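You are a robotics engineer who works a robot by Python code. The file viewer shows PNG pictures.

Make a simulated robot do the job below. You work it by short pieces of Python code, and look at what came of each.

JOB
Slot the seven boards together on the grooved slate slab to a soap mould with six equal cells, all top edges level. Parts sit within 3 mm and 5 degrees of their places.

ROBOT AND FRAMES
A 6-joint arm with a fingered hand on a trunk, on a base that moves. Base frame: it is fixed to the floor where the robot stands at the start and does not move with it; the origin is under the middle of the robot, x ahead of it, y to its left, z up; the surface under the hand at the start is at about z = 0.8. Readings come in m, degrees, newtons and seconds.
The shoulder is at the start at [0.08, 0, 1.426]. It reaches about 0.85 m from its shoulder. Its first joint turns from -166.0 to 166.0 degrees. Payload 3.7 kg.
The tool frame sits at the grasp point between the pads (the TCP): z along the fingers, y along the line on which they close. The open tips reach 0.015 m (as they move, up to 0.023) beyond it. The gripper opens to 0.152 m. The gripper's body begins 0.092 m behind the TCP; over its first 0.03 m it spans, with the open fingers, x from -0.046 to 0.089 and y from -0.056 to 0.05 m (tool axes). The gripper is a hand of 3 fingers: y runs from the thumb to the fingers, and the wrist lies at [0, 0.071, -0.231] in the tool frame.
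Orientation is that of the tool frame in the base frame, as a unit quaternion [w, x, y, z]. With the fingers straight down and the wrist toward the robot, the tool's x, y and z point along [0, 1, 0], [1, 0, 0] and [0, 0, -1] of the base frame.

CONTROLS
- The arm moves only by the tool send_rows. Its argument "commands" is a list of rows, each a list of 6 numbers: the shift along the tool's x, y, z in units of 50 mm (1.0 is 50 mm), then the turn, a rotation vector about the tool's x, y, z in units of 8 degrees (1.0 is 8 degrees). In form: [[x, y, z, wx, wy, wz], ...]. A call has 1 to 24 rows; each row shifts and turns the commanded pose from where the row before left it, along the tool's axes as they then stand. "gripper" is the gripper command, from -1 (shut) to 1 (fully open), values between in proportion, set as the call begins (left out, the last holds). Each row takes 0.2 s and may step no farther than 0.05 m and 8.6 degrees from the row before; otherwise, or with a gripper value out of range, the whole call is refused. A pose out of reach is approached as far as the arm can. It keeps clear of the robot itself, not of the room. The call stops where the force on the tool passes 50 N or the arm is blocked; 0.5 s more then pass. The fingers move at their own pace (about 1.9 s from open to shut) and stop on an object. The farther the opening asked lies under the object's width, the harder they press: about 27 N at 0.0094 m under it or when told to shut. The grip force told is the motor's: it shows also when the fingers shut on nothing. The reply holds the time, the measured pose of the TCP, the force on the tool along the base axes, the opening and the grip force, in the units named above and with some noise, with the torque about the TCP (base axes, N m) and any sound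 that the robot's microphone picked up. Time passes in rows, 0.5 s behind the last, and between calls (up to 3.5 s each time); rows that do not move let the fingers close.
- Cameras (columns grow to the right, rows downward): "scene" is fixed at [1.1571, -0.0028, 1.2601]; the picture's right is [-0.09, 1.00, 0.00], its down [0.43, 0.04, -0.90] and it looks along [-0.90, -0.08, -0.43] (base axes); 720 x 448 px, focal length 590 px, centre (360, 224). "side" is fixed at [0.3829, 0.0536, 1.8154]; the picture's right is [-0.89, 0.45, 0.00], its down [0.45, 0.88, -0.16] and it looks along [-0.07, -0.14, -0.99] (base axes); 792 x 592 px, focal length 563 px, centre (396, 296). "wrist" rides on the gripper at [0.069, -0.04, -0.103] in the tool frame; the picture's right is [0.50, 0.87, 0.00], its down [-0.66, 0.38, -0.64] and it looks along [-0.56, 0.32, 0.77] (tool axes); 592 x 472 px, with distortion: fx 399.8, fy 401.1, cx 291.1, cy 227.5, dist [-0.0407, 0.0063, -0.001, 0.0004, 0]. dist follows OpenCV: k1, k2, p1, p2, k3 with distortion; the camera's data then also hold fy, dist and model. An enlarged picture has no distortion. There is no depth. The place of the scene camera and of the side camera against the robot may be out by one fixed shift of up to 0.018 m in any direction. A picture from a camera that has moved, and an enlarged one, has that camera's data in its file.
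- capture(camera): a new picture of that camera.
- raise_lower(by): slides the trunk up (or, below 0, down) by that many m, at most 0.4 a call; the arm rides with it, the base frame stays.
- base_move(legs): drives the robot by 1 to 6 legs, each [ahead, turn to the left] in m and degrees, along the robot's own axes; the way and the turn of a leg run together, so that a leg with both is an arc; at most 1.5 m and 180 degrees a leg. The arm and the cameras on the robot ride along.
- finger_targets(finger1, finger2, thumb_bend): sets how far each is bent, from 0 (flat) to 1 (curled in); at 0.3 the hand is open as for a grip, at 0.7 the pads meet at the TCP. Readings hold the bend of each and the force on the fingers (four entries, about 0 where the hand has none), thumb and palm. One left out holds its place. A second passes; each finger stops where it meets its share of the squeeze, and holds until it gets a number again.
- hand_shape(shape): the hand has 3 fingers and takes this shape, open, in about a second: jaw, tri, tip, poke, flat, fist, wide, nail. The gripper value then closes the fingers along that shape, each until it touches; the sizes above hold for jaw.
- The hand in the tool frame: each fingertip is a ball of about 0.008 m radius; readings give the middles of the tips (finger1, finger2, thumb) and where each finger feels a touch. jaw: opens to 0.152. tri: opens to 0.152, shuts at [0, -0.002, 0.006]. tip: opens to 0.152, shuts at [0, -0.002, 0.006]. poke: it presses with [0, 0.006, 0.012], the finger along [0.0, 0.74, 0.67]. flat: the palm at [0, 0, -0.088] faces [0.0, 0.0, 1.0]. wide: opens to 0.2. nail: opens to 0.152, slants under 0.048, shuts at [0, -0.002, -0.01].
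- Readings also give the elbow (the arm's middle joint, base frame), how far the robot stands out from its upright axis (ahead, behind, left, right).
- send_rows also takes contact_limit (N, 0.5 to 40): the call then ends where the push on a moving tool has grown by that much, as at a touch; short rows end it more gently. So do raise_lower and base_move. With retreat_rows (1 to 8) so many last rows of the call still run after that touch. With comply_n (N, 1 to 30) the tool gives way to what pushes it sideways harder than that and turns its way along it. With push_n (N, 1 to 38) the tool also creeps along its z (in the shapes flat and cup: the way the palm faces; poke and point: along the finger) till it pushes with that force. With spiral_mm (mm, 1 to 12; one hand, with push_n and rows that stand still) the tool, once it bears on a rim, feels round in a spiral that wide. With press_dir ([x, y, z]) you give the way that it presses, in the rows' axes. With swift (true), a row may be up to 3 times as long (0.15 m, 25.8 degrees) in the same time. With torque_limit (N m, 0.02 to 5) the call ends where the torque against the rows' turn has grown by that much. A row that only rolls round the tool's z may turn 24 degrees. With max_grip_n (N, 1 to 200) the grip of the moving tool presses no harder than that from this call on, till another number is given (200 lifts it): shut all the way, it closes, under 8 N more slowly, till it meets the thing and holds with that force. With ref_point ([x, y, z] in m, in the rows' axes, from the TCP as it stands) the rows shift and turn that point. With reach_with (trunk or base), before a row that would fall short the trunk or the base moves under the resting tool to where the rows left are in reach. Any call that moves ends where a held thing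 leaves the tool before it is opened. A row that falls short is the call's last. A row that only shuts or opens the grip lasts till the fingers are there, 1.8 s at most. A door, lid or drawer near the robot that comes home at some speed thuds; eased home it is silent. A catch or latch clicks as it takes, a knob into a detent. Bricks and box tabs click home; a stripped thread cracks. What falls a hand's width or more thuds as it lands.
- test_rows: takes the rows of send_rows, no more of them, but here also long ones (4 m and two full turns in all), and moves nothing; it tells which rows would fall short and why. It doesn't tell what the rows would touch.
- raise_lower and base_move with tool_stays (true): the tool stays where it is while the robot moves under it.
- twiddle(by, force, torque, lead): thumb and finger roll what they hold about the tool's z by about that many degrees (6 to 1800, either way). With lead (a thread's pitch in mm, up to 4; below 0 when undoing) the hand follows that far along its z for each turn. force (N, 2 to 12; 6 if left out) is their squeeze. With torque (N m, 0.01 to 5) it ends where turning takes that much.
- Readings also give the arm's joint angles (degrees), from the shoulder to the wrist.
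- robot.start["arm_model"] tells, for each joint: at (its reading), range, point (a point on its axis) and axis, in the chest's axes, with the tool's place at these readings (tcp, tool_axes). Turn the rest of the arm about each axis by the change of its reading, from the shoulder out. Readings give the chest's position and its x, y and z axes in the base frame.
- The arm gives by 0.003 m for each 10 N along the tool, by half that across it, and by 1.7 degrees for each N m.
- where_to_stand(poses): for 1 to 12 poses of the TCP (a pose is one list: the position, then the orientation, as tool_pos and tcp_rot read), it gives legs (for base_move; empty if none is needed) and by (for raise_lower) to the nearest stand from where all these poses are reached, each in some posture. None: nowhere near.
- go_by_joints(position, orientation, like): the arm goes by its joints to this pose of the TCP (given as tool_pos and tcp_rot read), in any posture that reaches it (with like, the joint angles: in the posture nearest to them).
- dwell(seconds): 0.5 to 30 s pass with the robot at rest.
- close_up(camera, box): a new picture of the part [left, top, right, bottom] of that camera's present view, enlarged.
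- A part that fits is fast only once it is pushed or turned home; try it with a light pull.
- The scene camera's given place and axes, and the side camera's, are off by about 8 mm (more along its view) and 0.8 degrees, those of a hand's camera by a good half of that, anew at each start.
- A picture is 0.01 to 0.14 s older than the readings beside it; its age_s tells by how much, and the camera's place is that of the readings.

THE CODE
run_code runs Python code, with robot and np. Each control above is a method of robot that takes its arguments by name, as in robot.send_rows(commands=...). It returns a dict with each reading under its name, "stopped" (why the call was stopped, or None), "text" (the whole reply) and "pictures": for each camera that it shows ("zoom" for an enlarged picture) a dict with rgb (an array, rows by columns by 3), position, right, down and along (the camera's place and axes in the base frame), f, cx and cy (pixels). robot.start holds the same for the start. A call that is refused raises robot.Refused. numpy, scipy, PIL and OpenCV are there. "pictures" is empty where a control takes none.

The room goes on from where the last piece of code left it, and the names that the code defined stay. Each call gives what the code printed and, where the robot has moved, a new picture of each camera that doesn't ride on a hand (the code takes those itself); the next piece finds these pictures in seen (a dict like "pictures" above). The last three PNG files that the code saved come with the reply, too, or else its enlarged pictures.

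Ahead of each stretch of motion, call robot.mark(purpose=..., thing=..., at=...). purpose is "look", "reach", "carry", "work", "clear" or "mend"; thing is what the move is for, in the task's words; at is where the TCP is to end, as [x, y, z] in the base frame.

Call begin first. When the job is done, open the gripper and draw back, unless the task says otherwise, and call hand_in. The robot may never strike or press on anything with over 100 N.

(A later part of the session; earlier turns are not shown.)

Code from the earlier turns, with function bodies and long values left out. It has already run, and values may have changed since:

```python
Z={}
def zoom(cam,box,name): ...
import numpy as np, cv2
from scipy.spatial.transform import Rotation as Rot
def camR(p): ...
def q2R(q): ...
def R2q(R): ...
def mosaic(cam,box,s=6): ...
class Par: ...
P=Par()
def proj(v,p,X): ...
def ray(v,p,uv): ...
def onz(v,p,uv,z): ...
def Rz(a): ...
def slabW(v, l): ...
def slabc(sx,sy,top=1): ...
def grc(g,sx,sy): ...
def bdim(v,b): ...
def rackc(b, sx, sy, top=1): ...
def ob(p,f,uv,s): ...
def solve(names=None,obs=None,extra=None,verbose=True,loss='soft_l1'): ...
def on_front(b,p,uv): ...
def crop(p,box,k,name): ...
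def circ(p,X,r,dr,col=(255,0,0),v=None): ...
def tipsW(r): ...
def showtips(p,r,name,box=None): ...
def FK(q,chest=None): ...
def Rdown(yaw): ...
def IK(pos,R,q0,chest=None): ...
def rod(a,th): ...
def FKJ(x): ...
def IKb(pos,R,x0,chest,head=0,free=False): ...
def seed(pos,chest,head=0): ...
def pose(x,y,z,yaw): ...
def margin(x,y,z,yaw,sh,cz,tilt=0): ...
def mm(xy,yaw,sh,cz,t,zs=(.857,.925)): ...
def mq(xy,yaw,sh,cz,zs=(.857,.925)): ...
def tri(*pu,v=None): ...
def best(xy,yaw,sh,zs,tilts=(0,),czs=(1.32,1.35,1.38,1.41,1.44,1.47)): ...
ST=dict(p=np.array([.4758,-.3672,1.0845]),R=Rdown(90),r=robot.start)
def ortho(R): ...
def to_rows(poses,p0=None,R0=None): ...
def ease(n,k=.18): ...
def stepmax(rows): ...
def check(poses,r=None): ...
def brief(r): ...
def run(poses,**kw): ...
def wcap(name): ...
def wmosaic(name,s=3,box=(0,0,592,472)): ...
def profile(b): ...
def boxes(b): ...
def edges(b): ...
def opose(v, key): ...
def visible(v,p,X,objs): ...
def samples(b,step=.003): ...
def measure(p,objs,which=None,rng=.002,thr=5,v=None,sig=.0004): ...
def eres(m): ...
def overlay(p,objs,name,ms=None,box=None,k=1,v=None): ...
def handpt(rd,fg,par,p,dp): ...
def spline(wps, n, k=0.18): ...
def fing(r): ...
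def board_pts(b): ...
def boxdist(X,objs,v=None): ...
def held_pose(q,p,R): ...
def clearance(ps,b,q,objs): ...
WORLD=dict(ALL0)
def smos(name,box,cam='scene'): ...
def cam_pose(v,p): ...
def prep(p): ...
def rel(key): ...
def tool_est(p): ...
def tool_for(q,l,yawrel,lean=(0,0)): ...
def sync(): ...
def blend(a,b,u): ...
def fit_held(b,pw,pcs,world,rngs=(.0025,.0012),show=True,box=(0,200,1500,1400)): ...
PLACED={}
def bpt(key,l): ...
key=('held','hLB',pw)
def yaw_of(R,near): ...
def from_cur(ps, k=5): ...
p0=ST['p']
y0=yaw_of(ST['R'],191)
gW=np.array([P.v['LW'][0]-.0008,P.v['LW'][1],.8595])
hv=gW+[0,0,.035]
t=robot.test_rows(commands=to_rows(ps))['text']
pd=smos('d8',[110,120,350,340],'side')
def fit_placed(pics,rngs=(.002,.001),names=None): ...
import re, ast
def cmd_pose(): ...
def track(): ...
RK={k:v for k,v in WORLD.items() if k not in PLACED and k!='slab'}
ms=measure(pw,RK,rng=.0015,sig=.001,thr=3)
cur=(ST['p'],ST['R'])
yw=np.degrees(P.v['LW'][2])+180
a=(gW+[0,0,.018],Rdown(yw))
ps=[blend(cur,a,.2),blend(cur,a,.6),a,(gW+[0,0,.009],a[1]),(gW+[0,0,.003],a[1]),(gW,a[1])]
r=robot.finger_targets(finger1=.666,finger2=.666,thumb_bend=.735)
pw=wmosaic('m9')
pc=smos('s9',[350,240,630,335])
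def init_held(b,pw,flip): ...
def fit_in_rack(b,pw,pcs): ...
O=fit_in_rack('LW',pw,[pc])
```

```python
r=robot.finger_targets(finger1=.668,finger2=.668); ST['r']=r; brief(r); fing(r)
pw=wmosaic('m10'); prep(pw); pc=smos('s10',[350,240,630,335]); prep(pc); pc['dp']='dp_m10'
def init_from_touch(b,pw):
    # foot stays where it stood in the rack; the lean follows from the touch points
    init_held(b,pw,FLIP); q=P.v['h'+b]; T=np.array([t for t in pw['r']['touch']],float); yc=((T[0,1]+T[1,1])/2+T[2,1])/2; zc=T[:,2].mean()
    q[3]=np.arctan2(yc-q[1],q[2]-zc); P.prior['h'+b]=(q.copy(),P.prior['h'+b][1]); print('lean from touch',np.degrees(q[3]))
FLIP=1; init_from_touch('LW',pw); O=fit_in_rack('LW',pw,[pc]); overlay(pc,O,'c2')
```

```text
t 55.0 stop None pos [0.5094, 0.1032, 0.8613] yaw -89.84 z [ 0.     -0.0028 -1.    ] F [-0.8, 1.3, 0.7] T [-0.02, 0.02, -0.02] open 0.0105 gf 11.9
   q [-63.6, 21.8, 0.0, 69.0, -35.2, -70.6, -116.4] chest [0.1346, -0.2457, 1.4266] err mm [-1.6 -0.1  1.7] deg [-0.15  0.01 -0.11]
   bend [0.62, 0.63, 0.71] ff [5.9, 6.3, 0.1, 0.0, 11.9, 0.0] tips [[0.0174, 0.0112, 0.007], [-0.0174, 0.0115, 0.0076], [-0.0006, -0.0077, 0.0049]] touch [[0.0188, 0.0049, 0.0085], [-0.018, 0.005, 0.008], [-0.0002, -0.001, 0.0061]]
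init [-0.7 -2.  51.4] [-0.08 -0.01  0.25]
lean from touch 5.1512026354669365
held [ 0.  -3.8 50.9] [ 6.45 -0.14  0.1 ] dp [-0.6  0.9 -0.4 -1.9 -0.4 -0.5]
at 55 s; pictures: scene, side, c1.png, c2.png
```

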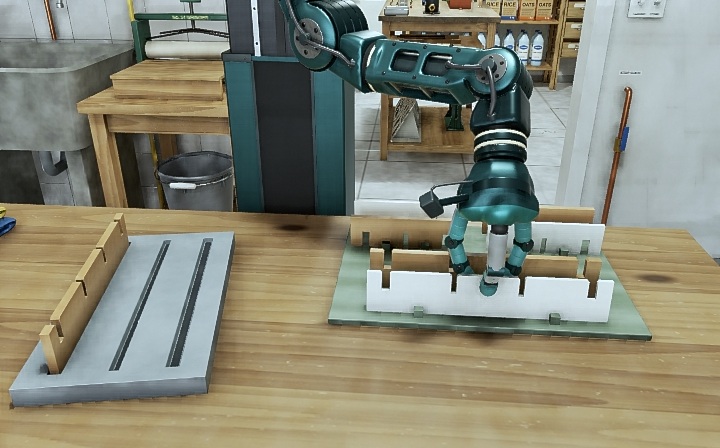

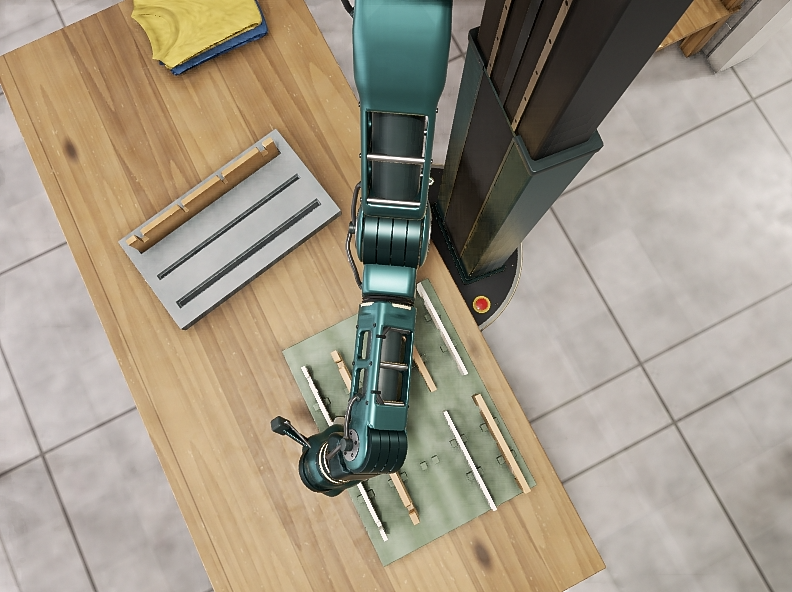

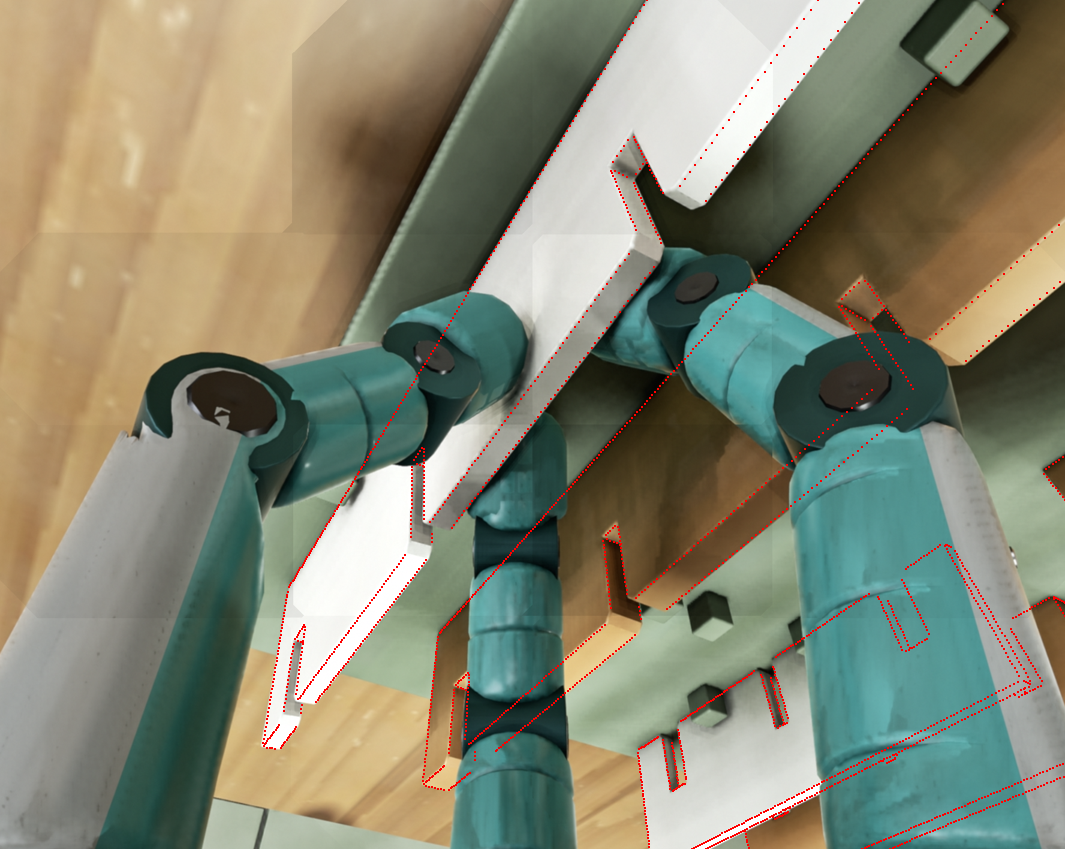

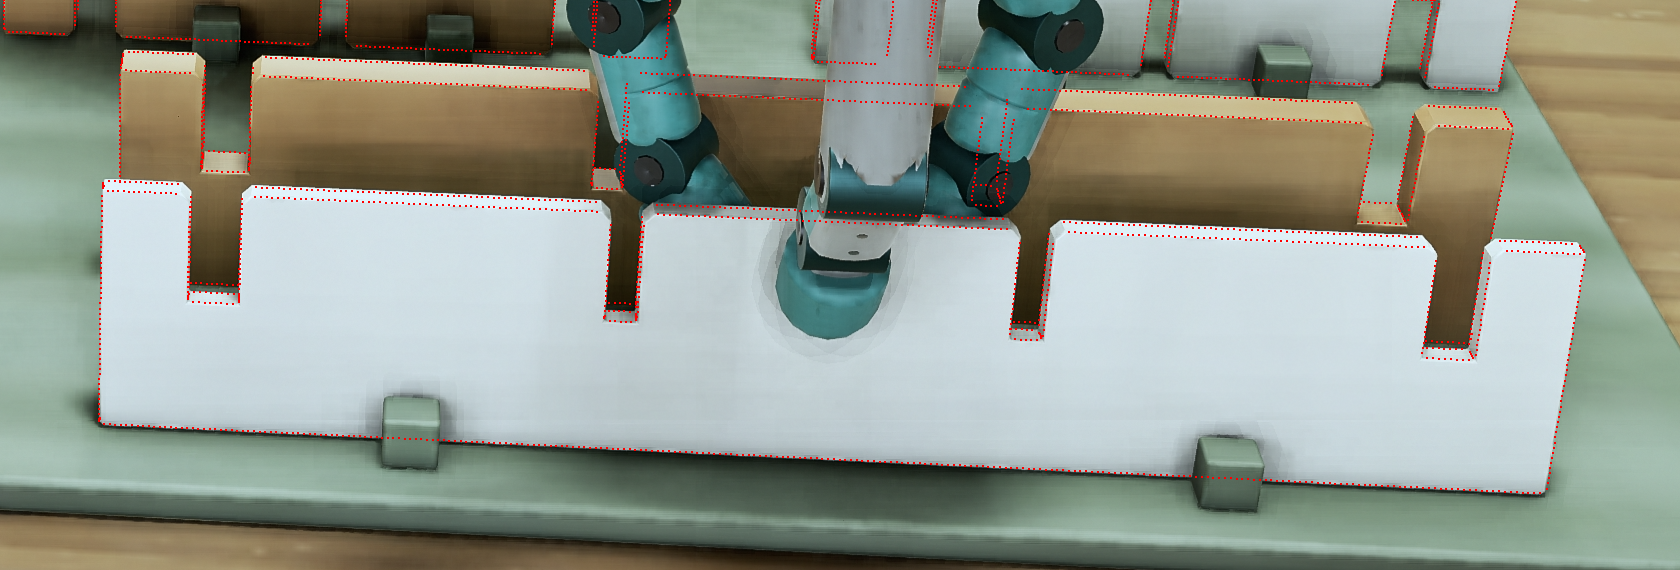

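```python
def board_path(wps,q,n,k=.22):
    # waypoints of the board's foot (pos, yaw); tool poses follow from the held pose
    Rh=Rot.from_rotvec(q[3:]).as_matrix(); out=[]
    for p,R in spline(wps,n,k):
        Rt=R@Rh.T; out.append((p-Rt@q[:3],Rt))
    return out
def fade_from(ps,start,ref,k=3):
    dp=start[0]-ref[0]; E=Rot.from_matrix(ref[1].T@start[1]).as_rotvec()
    return [(p+dp*max(0,1-(i+1)/k),R@Rot.from_rotvec(E*max(0,1-(i+1)/k)).as_matrix()) for i,(p,R) in enumerate(ps)]
def go(ps,start=None,test=True,**kw):
    # rows from the commanded pose, so that long ways do not drift
    if start is not None: ST['p'],ST['R']=start
    rows=to_rows(ps); print('step',np.round(stepmax(rows),1))
    if test:
        t=robot.test_rows(commands=rows)['text']; assert t.startswith('every row'),t
    return run(ps,**kw)
del WORLD['LW']; q=P.v['hLW'].copy(); f0=opose(P.v,'LW')[1]; G=slabW(P.v,[0,0,.010]); SY=np.degrees(P.v['slab'][2])
wps=[(f0,270),(f0+[0,0,.022],270),(f0+[.002,-.015,.058],270),(f0+[.005,-.075,.076],264),((.52,-.16,.886),225),(G+[-.003,.025,.032],182+SY),(G,180+SY)]
ps=board_path(wps,q,22); c0=cmd_pose(); ref=board_path(wps[:2],q,1)[0]; ref=(ref[0]-[0,0,.022],ref[1])
ps=fade_from(ps,c0,ref,3); print(clearance(ps,'LW',q,WORLD)); c=check(ps); print(np.round(c.min(0),1),np.round(c.max(0),1))
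robot.mark(purpose='carry',thing='long white board to the middle groove',at=(ps[-1][0]-[0,0,.015]).tolist())
r=go(ps,c0); fing(r)
def look(n,sbox=[0,160,250,420],dbox=[110,150,350,340]):
    pw=wmosaic('m'+n); pc=smos('s'+n,sbox); pd=smos('d'+n,dbox,'side')
    for p in(pw,pc,pd): prep(p); p['dp']='dp_m'+n
    return pw,pc,pd
pw,pc,pd=look('11')
O=dict(slab='slab',**PLACED,LW=('held','hLW',pw)); overlay(pw,O,'c1',k=.7); overlay(pc,O,'c2',box=(0,200,1500,1400))
```

```text
[52, 52, 53, 54, 55, 54, 53, 55, 59, 69, 65, 62, 62, 61, 59, 56, 51, 46, 40, 27, 16, 10]
[ -62.4    0.9   69.4  -33.  -102.9 -131.5    0.     0.3   -0.3    1.1] [   2.6   24.6  115.2  -26.2  -72.1 -114.5    0.     0.3   -0.1    1.1]
step [31.5  7.1]
t 59.9 stop None pos [0.5217, -0.3409, 0.8852] yaw -168.96 z [-0.0247  0.1099 -0.9936] F [0.4, 0.5, -1.1] T [-0.01, -0.01, -0.01] open 0.0104 gf 11.9
   q [2.3, 1.1, 0.0, 104.6, -31.6, -93.1, -114.7] chest [0.1349, -0.2458, 1.4266] err mm [-0.8  0.2  0.2] deg [ 0.01  0.05 -0.02]
   bend [0.63, 0.63, 0.71] ff [5.7, 6.0, 0.0, 0.0, 11.5, 0.0] tips [[0.0174, 0.0112, 0.007], [-0.018, 0.0101, 0.0084], [-0.0006, -0.0077, 0.0049]] touch [[0.0183, 0.0045, 0.0073], [-0.0186, 0.0036, 0.0081], [0.0006, -0.0013, 0.0052]]
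at 60 s; pictures: scene, side, c1.png, c2.png
```

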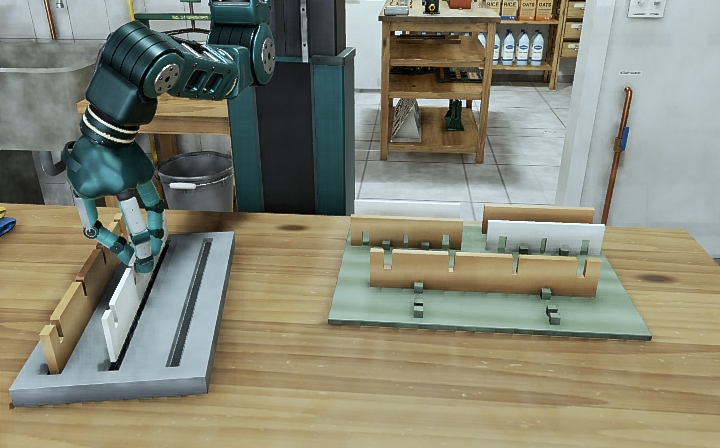

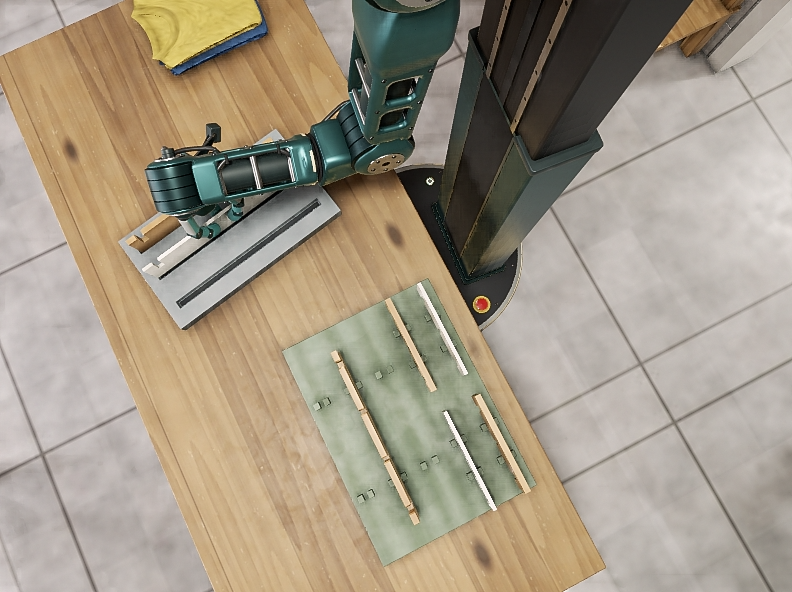

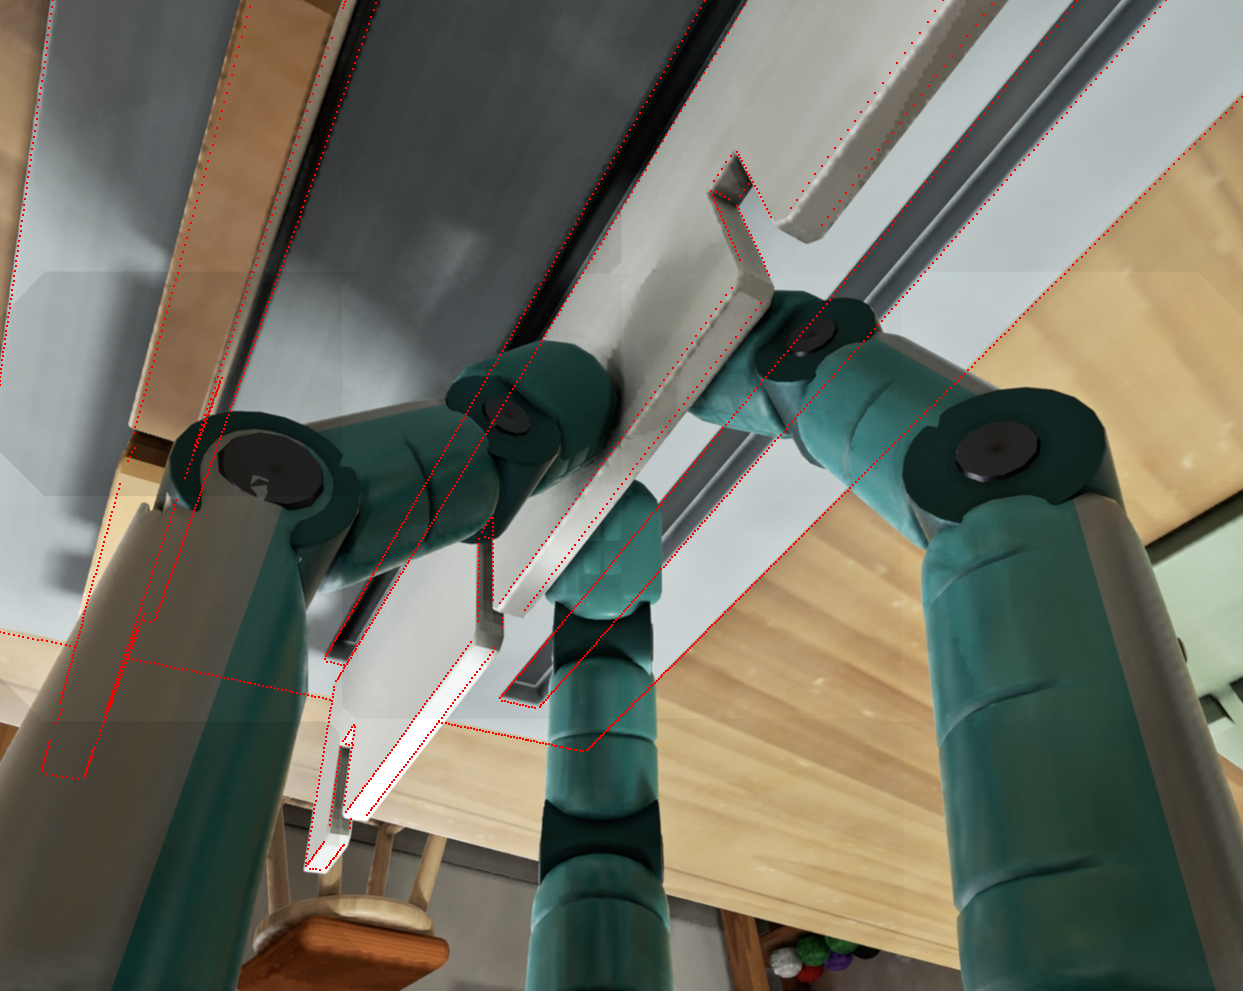

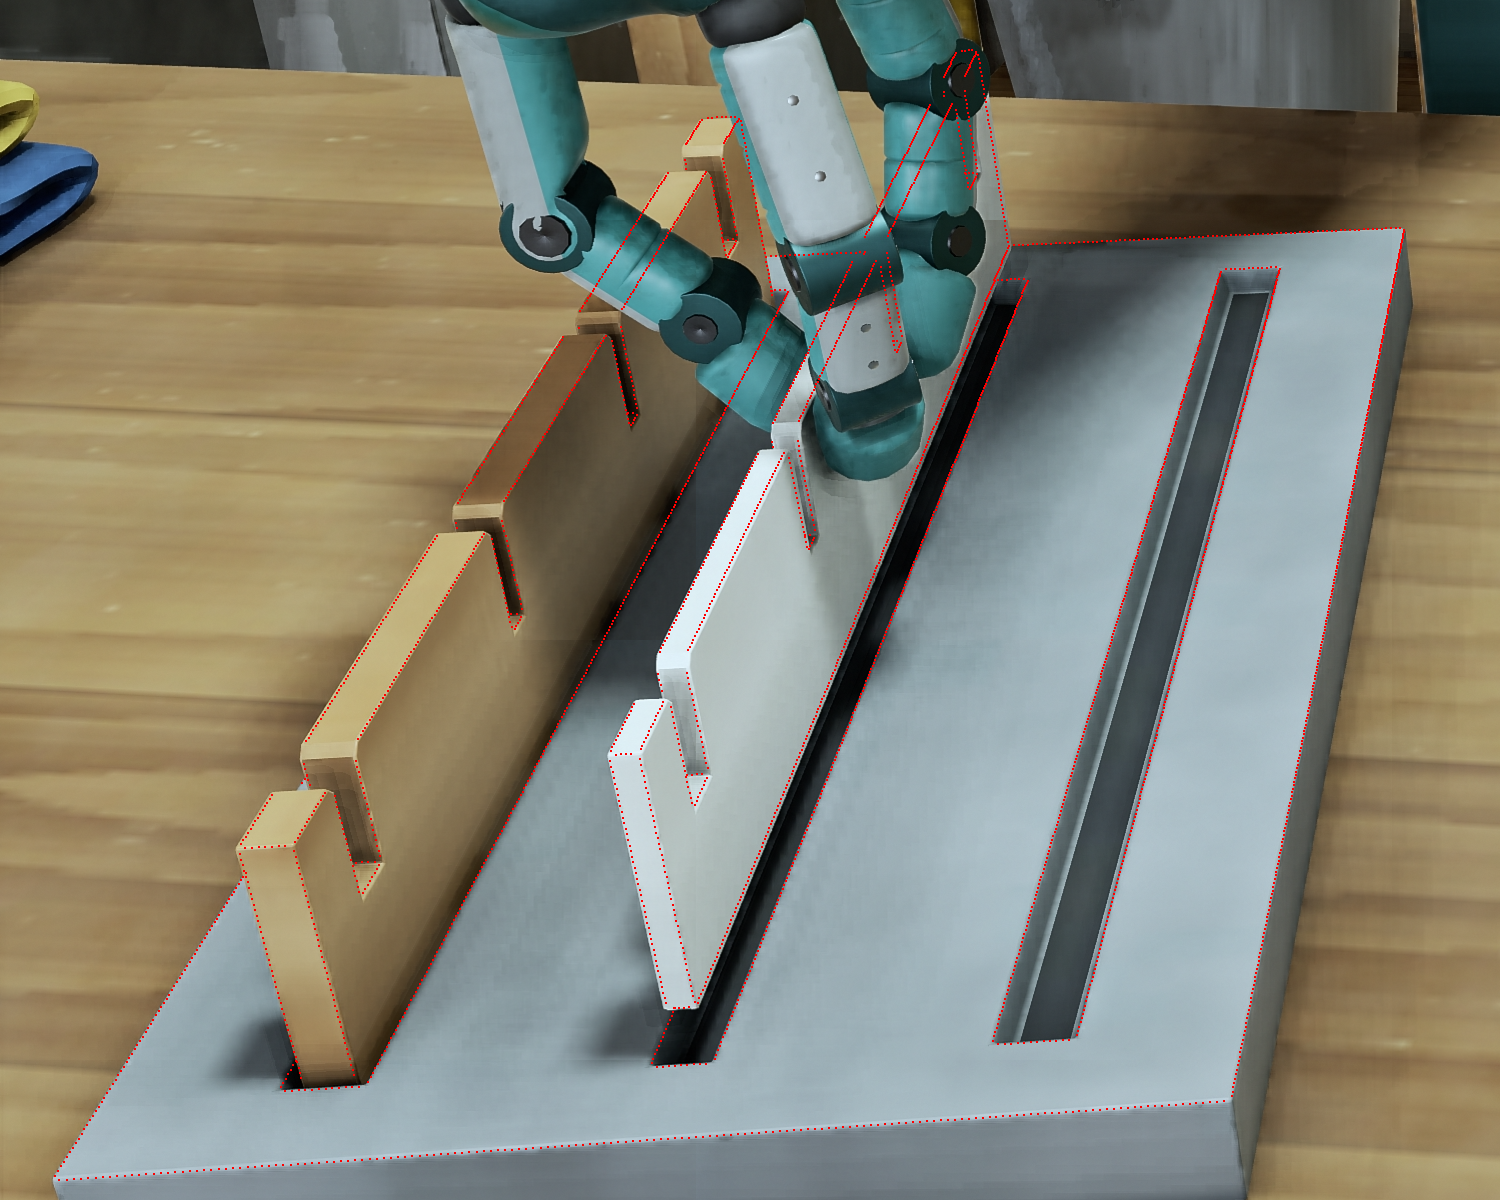

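```python
def profile(b):
    c=.0017
    if b[0]=='L':
        L,H=.304,.0553; pts=[(-L/2,0),(L/2,0),(L/2,H)]
        for x,w in [(.128,.0108),(.042,.0068),(-.042,.0068),(-.128,.0108)]:
            pts+=[(x+w/2+c,H),(x+w/2,H-c),(x+w/2,.030),(x-w/2,.030),(x-w/2,H-c),(x-w/2-c,H)]
        pts+=[(-L/2,H)]
    else:
        L,H=.172,.0493; pts=[(-L/2,0)]
        for x,w in [(-.062,.0108),(0,.0068),(.062,.0108)]:
            pts+=[(x-w/2-c,0),(x-w/2,c),(x-w/2,.0252),(x+w/2,.0252),(x+w/2,c),(x+w/2+c,0)]
        pts+=[(L/2,0),(L/2,H),(-L/2,H)]
    return np.array(pts),(.0055 if b[1]=='W' else .0093),L,H
def fit_held(b,pw,pcs,rngs=(.0015,.001),show=True,box=(0,200,1500,1400),free=()):
    O=dict(slab='slab',**PLACED); O[b]=('held','h'+b,pw)
    P.prior['h'+b]=(P.v['h'+b].copy(),np.array([.001,.002,.001,.04,.01,.01]))
    for rng in rngs:
        ms=measure(pw,O,rng=rng,sig=.001,thr=2.5)
        for pc in pcs: ms+=measure(pc,O,which=[b]+list(free),rng=rng,sig=.001,thr=3)
        solve(['h'+b,pw['dp']]+[PLACED[k] for k in free],obs=[],extra=[eres(m) for m in ms],verbose=False)
    print(b,'rel slab',*rel(O[b]),'held',np.round(P.v['h'+b][:3]*1000,1),np.round(np.degrees(P.v['h'+b][3:]),2),'dp',np.round(P.v[pw['dp']]*1000,1))
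    for k in free: print('  ',k,*rel(PLACED[k]))
    print('  ',[(m['p']['cam'][:2],m['b'],len(m['A']),round(float(np.median(np.abs(eres(m)(P.v)))),2)) for m in ms])
    if show: overlay(pw,O,'c1',None,k=.6); overlay(pcs[0],O,'c2',None,box=box); overlay(pcs[1],O,'c3',None,box=(0,100,1100,1000))
    return ms
MS8=fit_placed([Z['s8'],Z['d8']],rngs=(.001,))
MS11=fit_held('LW',pw,[pc,pd],box=(400,200,1200,1400))
```

```text
LB [ -0.26 -62.45  -5.09] [-0.52  0.01  0.09]
   [('sc', 'LB', 291, 0.3), ('si', 'LB', 315, 0.33)]
LW rel slab [ 0.35  0.96 10.46] [-0.28  0.17  0.05] held [-0.6 -3.5 50.8] [ 6.72 -0.08  0.2 ] dp [ 0.5  0.4  0.2  0.7 -0.8 -0.3]
   [('wr', 'slab', 227, 0.13), ('wr', 'LB', 34, 0.17), ('wr', 'LW', 209, 0.17), ('sc', 'LW', 251, 0.09), ('si', 'LW', 156, 0.18)]
at 60 s; pictures: c1.png, c2.png, c3.png
```

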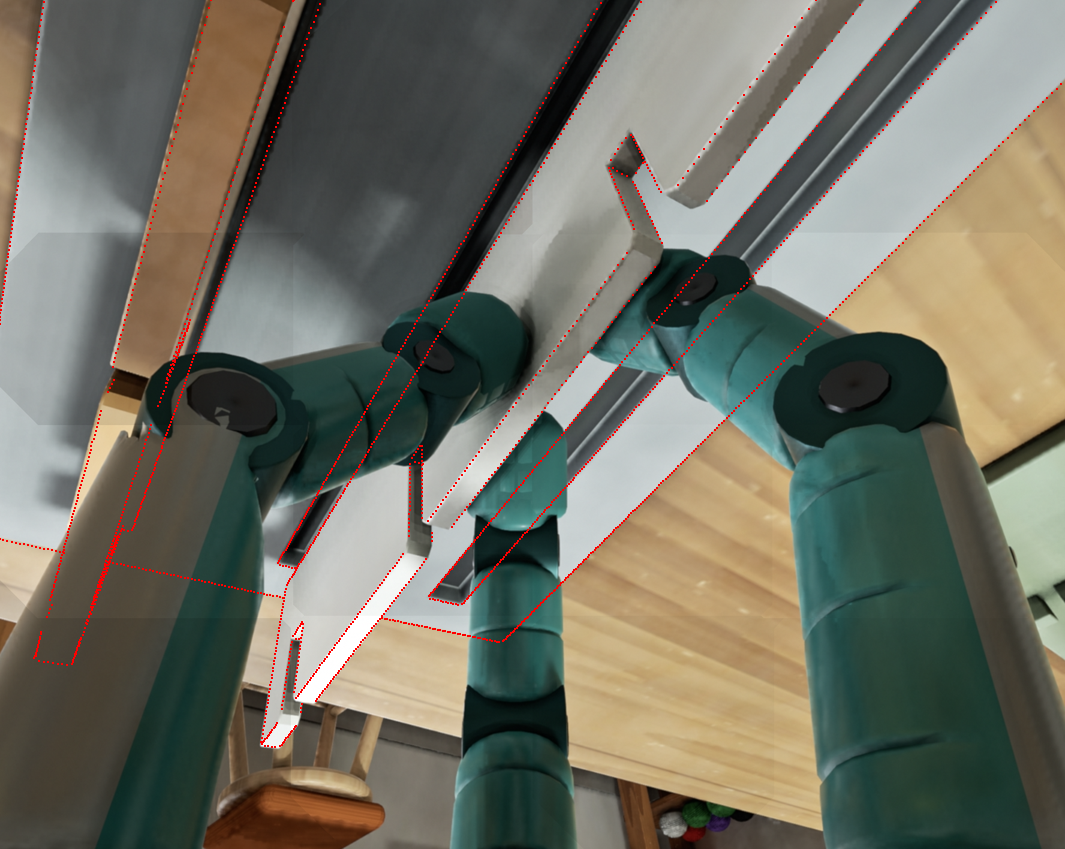

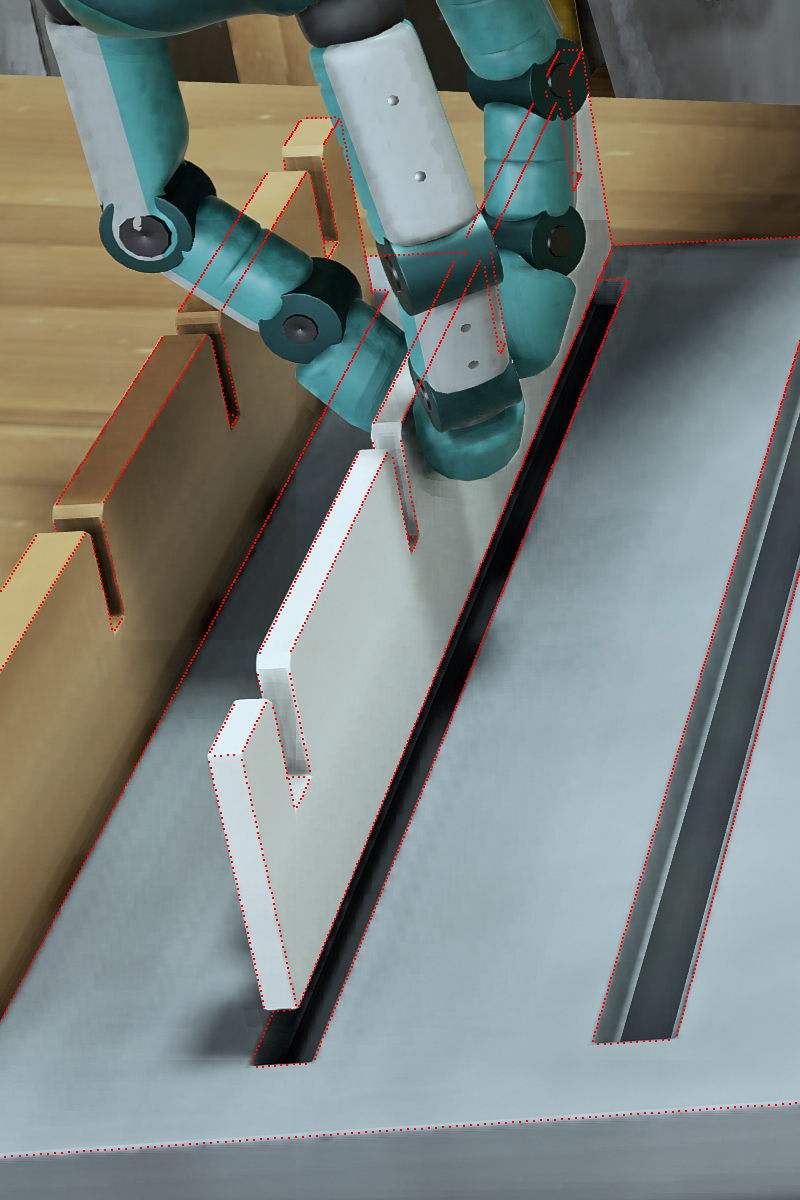

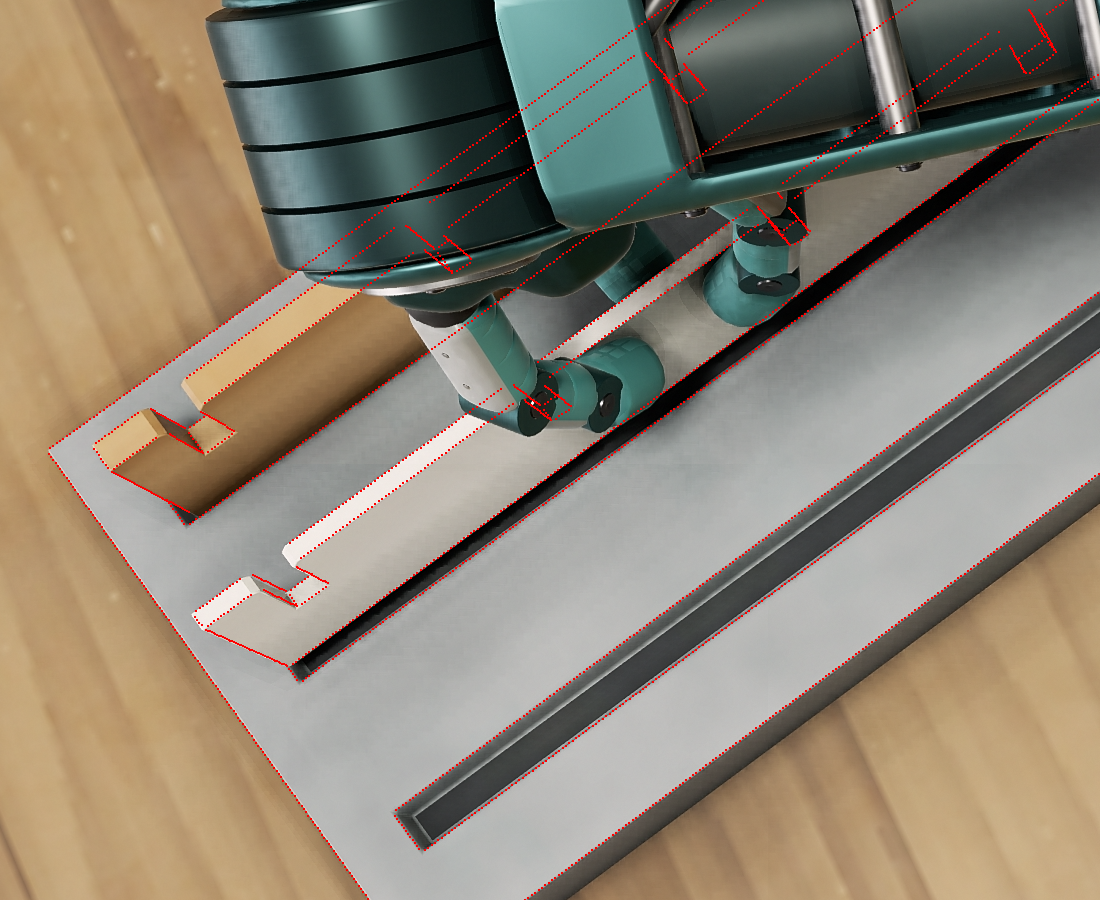

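```python
def lower(b,pw,xy,yawrel,zs,zmid,limit=3,lean=(0,0)):
    ST['p'],ST['R']=tool_est(pw); cur=(ST['p'],ST['R']); q=P.v['h'+b]
    a=tool_for(q,[xy[0],xy[1],zmid],yawrel,lean)
    ps=[blend(cur,a,.5),a]+[tool_for(q,[xy[0],xy[1],z],yawrel,lean) for z in zs]
    return run(ps,contact_limit=limit)
r=lower('LW',pw,(-.0001,0),180,(.001,-.002,-.004,-.0052,-.0062,-.007),.004); fing(r)
pw,pc,pd=look('12'); MS12=fit_held('LW',pw,[pc,pd],box=(400,200,1200,1400))
```

```text
t 61.8 stop stopped in row 7: the force on the tool changed by as much as was asked; the commanded pose now lies on the row's line, as far along as the tool got pos [0.5215, -0.3414, 0.8713] yaw -168.74 z [-0.0197  0.1185 -0.9928] F [-0.3, 0.6, -0.8] T [0.02, -0.02, -0.01] open 0.0104 gf 11.7
   q [3.1, 0.6, 0.0, 102.1, -30.8, -89.9, -113.5] chest [0.1346, -0.2459, 1.4265] err mm [0. 0. 0.] deg [0. 0. 0.]
   bend [0.63, 0.63, 0.71] ff [5.7, 6.0, 0.0, 0.0, 11.7, 0.1] tips [[0.0174, 0.0112, 0.007], [-0.018, 0.0101, 0.0084], [-0.0002, -0.0066, 0.0058]] touch [[0.0187, 0.0047, 0.0078], [-0.0178, 0.0037, 0.0085], [-0.0005, -0.0011, 0.0063]]
LW rel slab [ 0.47 -0.18 -3.73] [-0.09 -0.27  0.01] held [-1.2 -3.1 50.3] [ 6.79 -0.01  0.31] dp [ 0.1 -0.9 -0.7 -0.8  0.7  0.3]
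   [('wr', 'slab', 209, 0.12), ('wr', 'LB', 35, 0.42), ('wr', 'LW', 168, 0.19), ('sc', 'LW', 146, 0.16), ('si', 'LW', 125, 0.18)]
at 62 s; pictures: scene, side, c1.png, c2.png, c3.png
```

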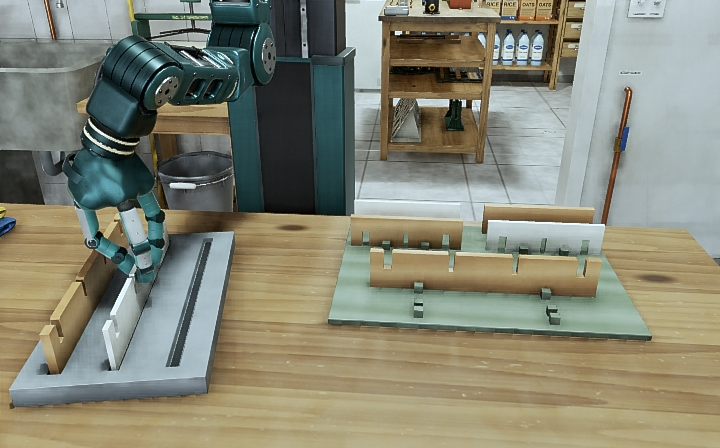

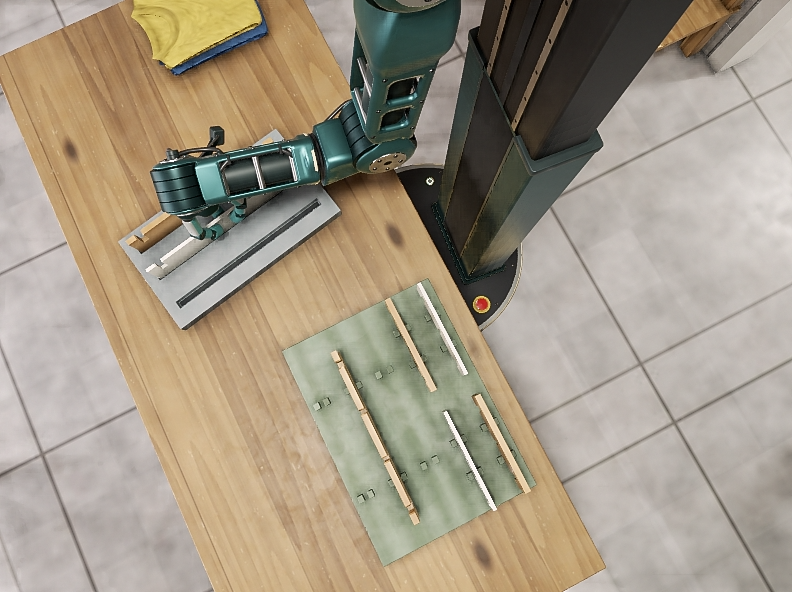

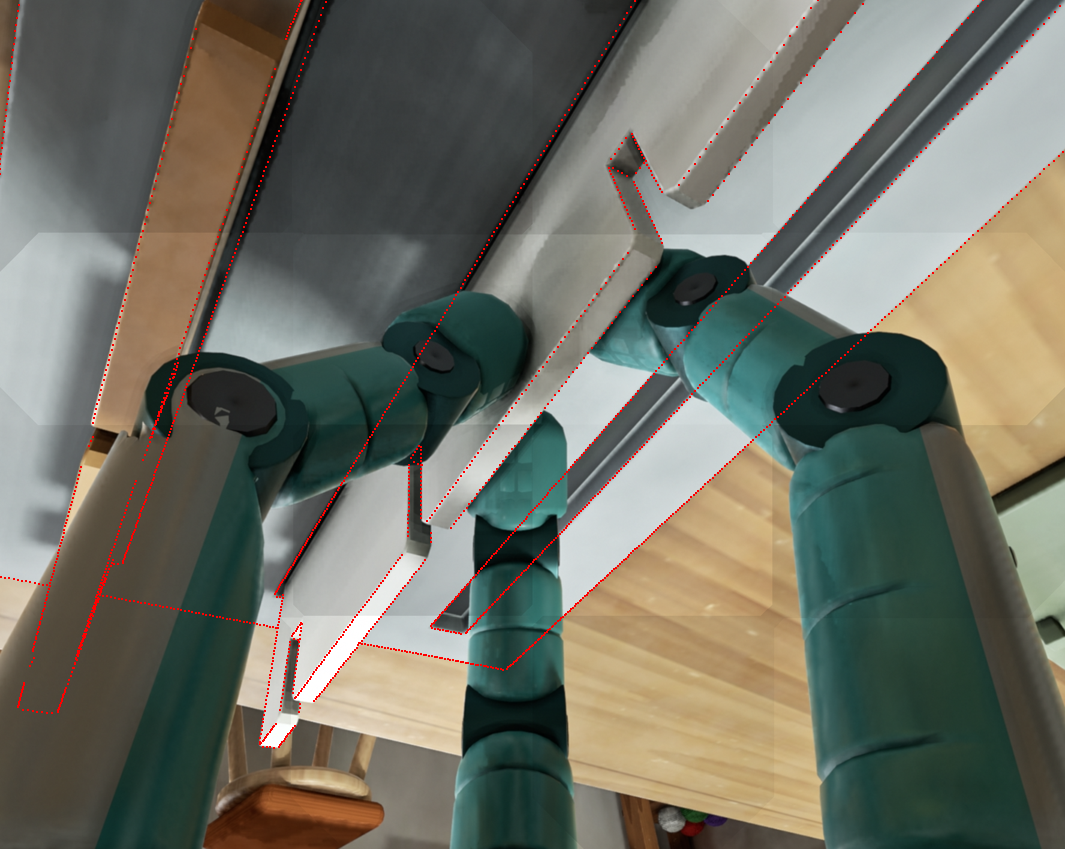

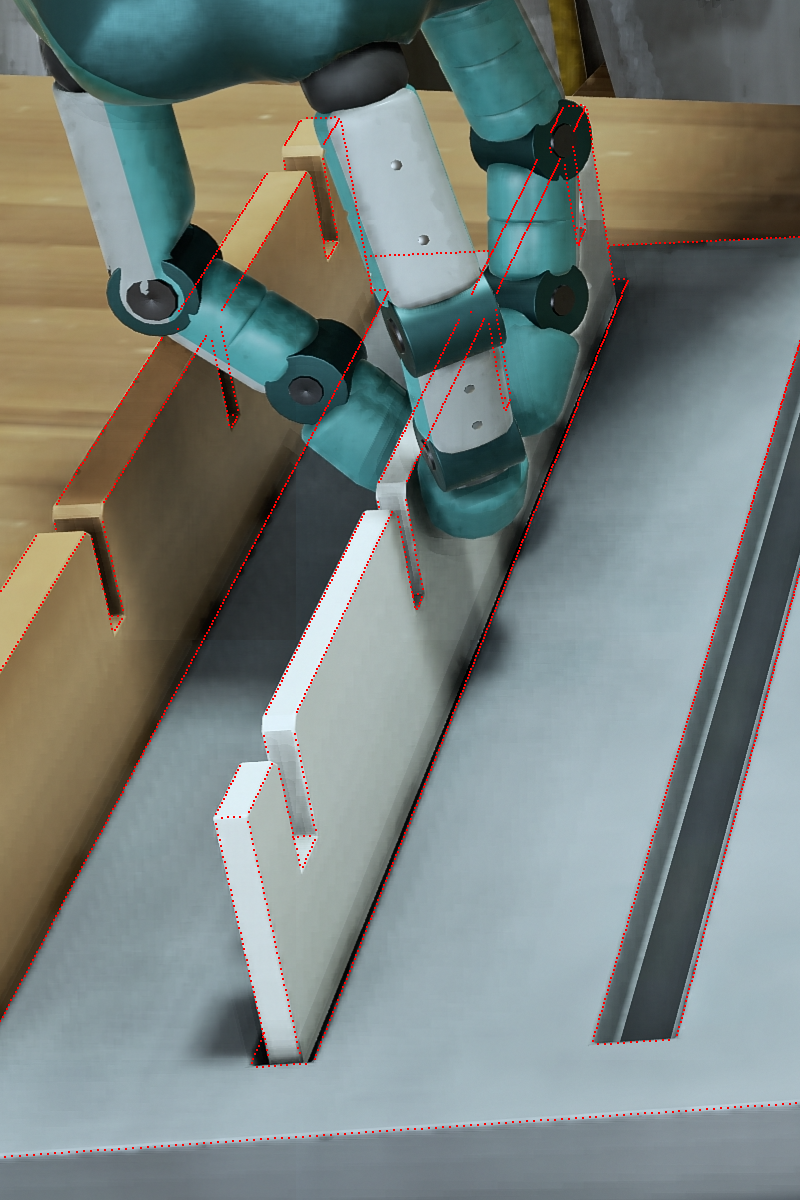

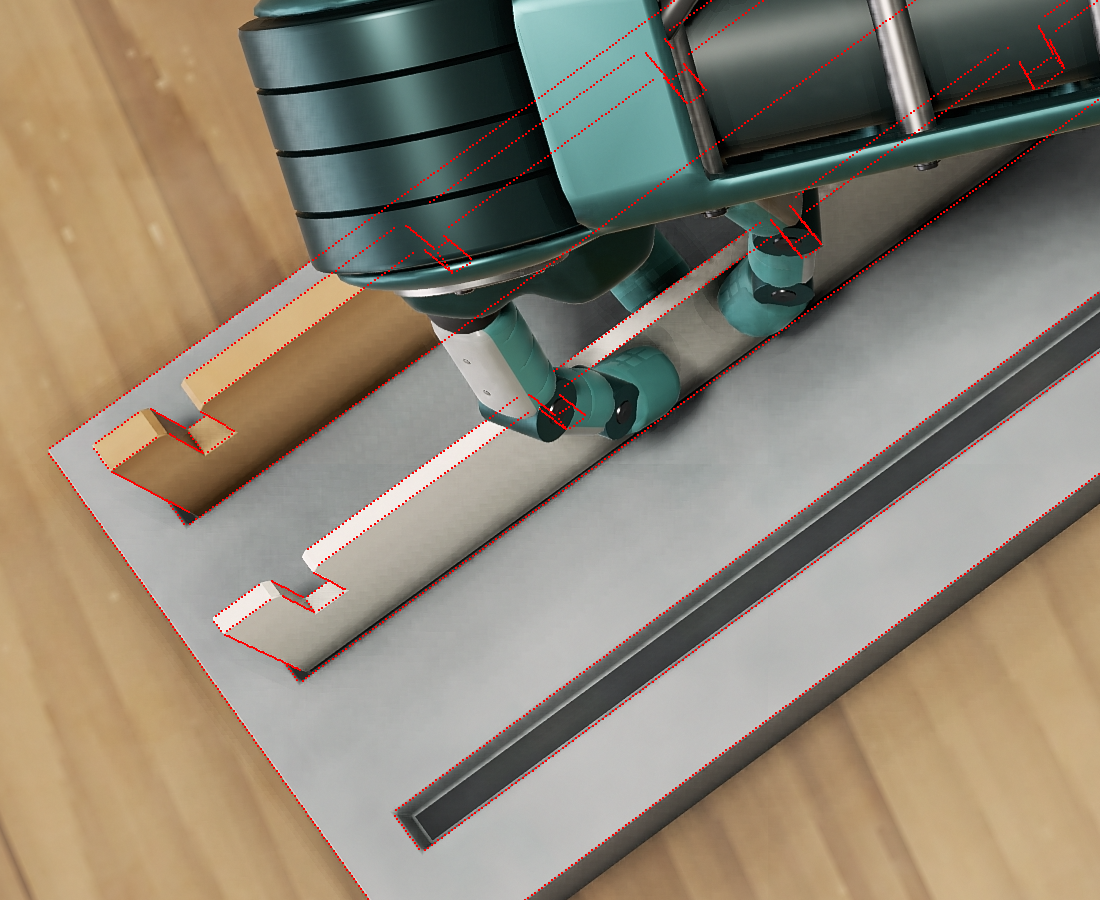

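```python
ST['p'],ST['R']=tool_est(pw); q=P.v['hLW']
ps=[tool_for(q,[-.0001,-.0001,z],180) for z in(-.0047,-.0056,-.0056,-.0056)]
r=run(ps); fing(r); print(r.get('mean force'))
pw,pc,pd=look('13'); MS13=fit_held('LW',pw,[pc,pd],show=False)
```

```text
t 62.9 stop None pos [0.5211, -0.3422, 0.8701] yaw -169.18 z [-0.0272  0.1177 -0.9927] F [-0.2, 0.3, -0.2] T [0.01, 0.04, 0.03] open 0.0101 gf 12.0
   q [3.0, 0.9, 0.0, 101.4, -31.1, -90.3, -113.1] chest [0.1348, -0.2459, 1.4266] err mm [-0.2  0.1  1.3] deg [ 0.09  0.29 -0.45]
   bend [0.63, 0.63, 0.71] ff [5.3, 6.7, 0.0, 0.0, 11.9, 0.0] tips [[0.0173, 0.0107, 0.0074], [-0.018, 0.0101, 0.0084], [-0.0002, -0.0066, 0.0058]] touch [[0.0175, 0.0031, 0.0065], [-0.0178, 0.0041, 0.008], [-0.0002, -0.0008, 0.0062]]
[0.0, 0.05, -0.69]
LW rel slab [ 0.24 -0.05 -5.28] [ 0.17 -0.01 -0.15] held [-1.9 -3.6 51.2] [ 6.67 -0.3   0.07] dp [ 0.   0.2 -0.  -1.3  0.4  1.2]
   [('wr', 'slab', 221, 0.19), ('wr', 'LB', 28, 0.11), ('wr', 'LW', 168, 0.2), ('sc', 'LW', 144, 0.15), ('si', 'LW', 121, 0.14)]
at 63 s; pictures: scene, side, 449_zoom.png, 450_zoom.png, 451_zoom.png
```

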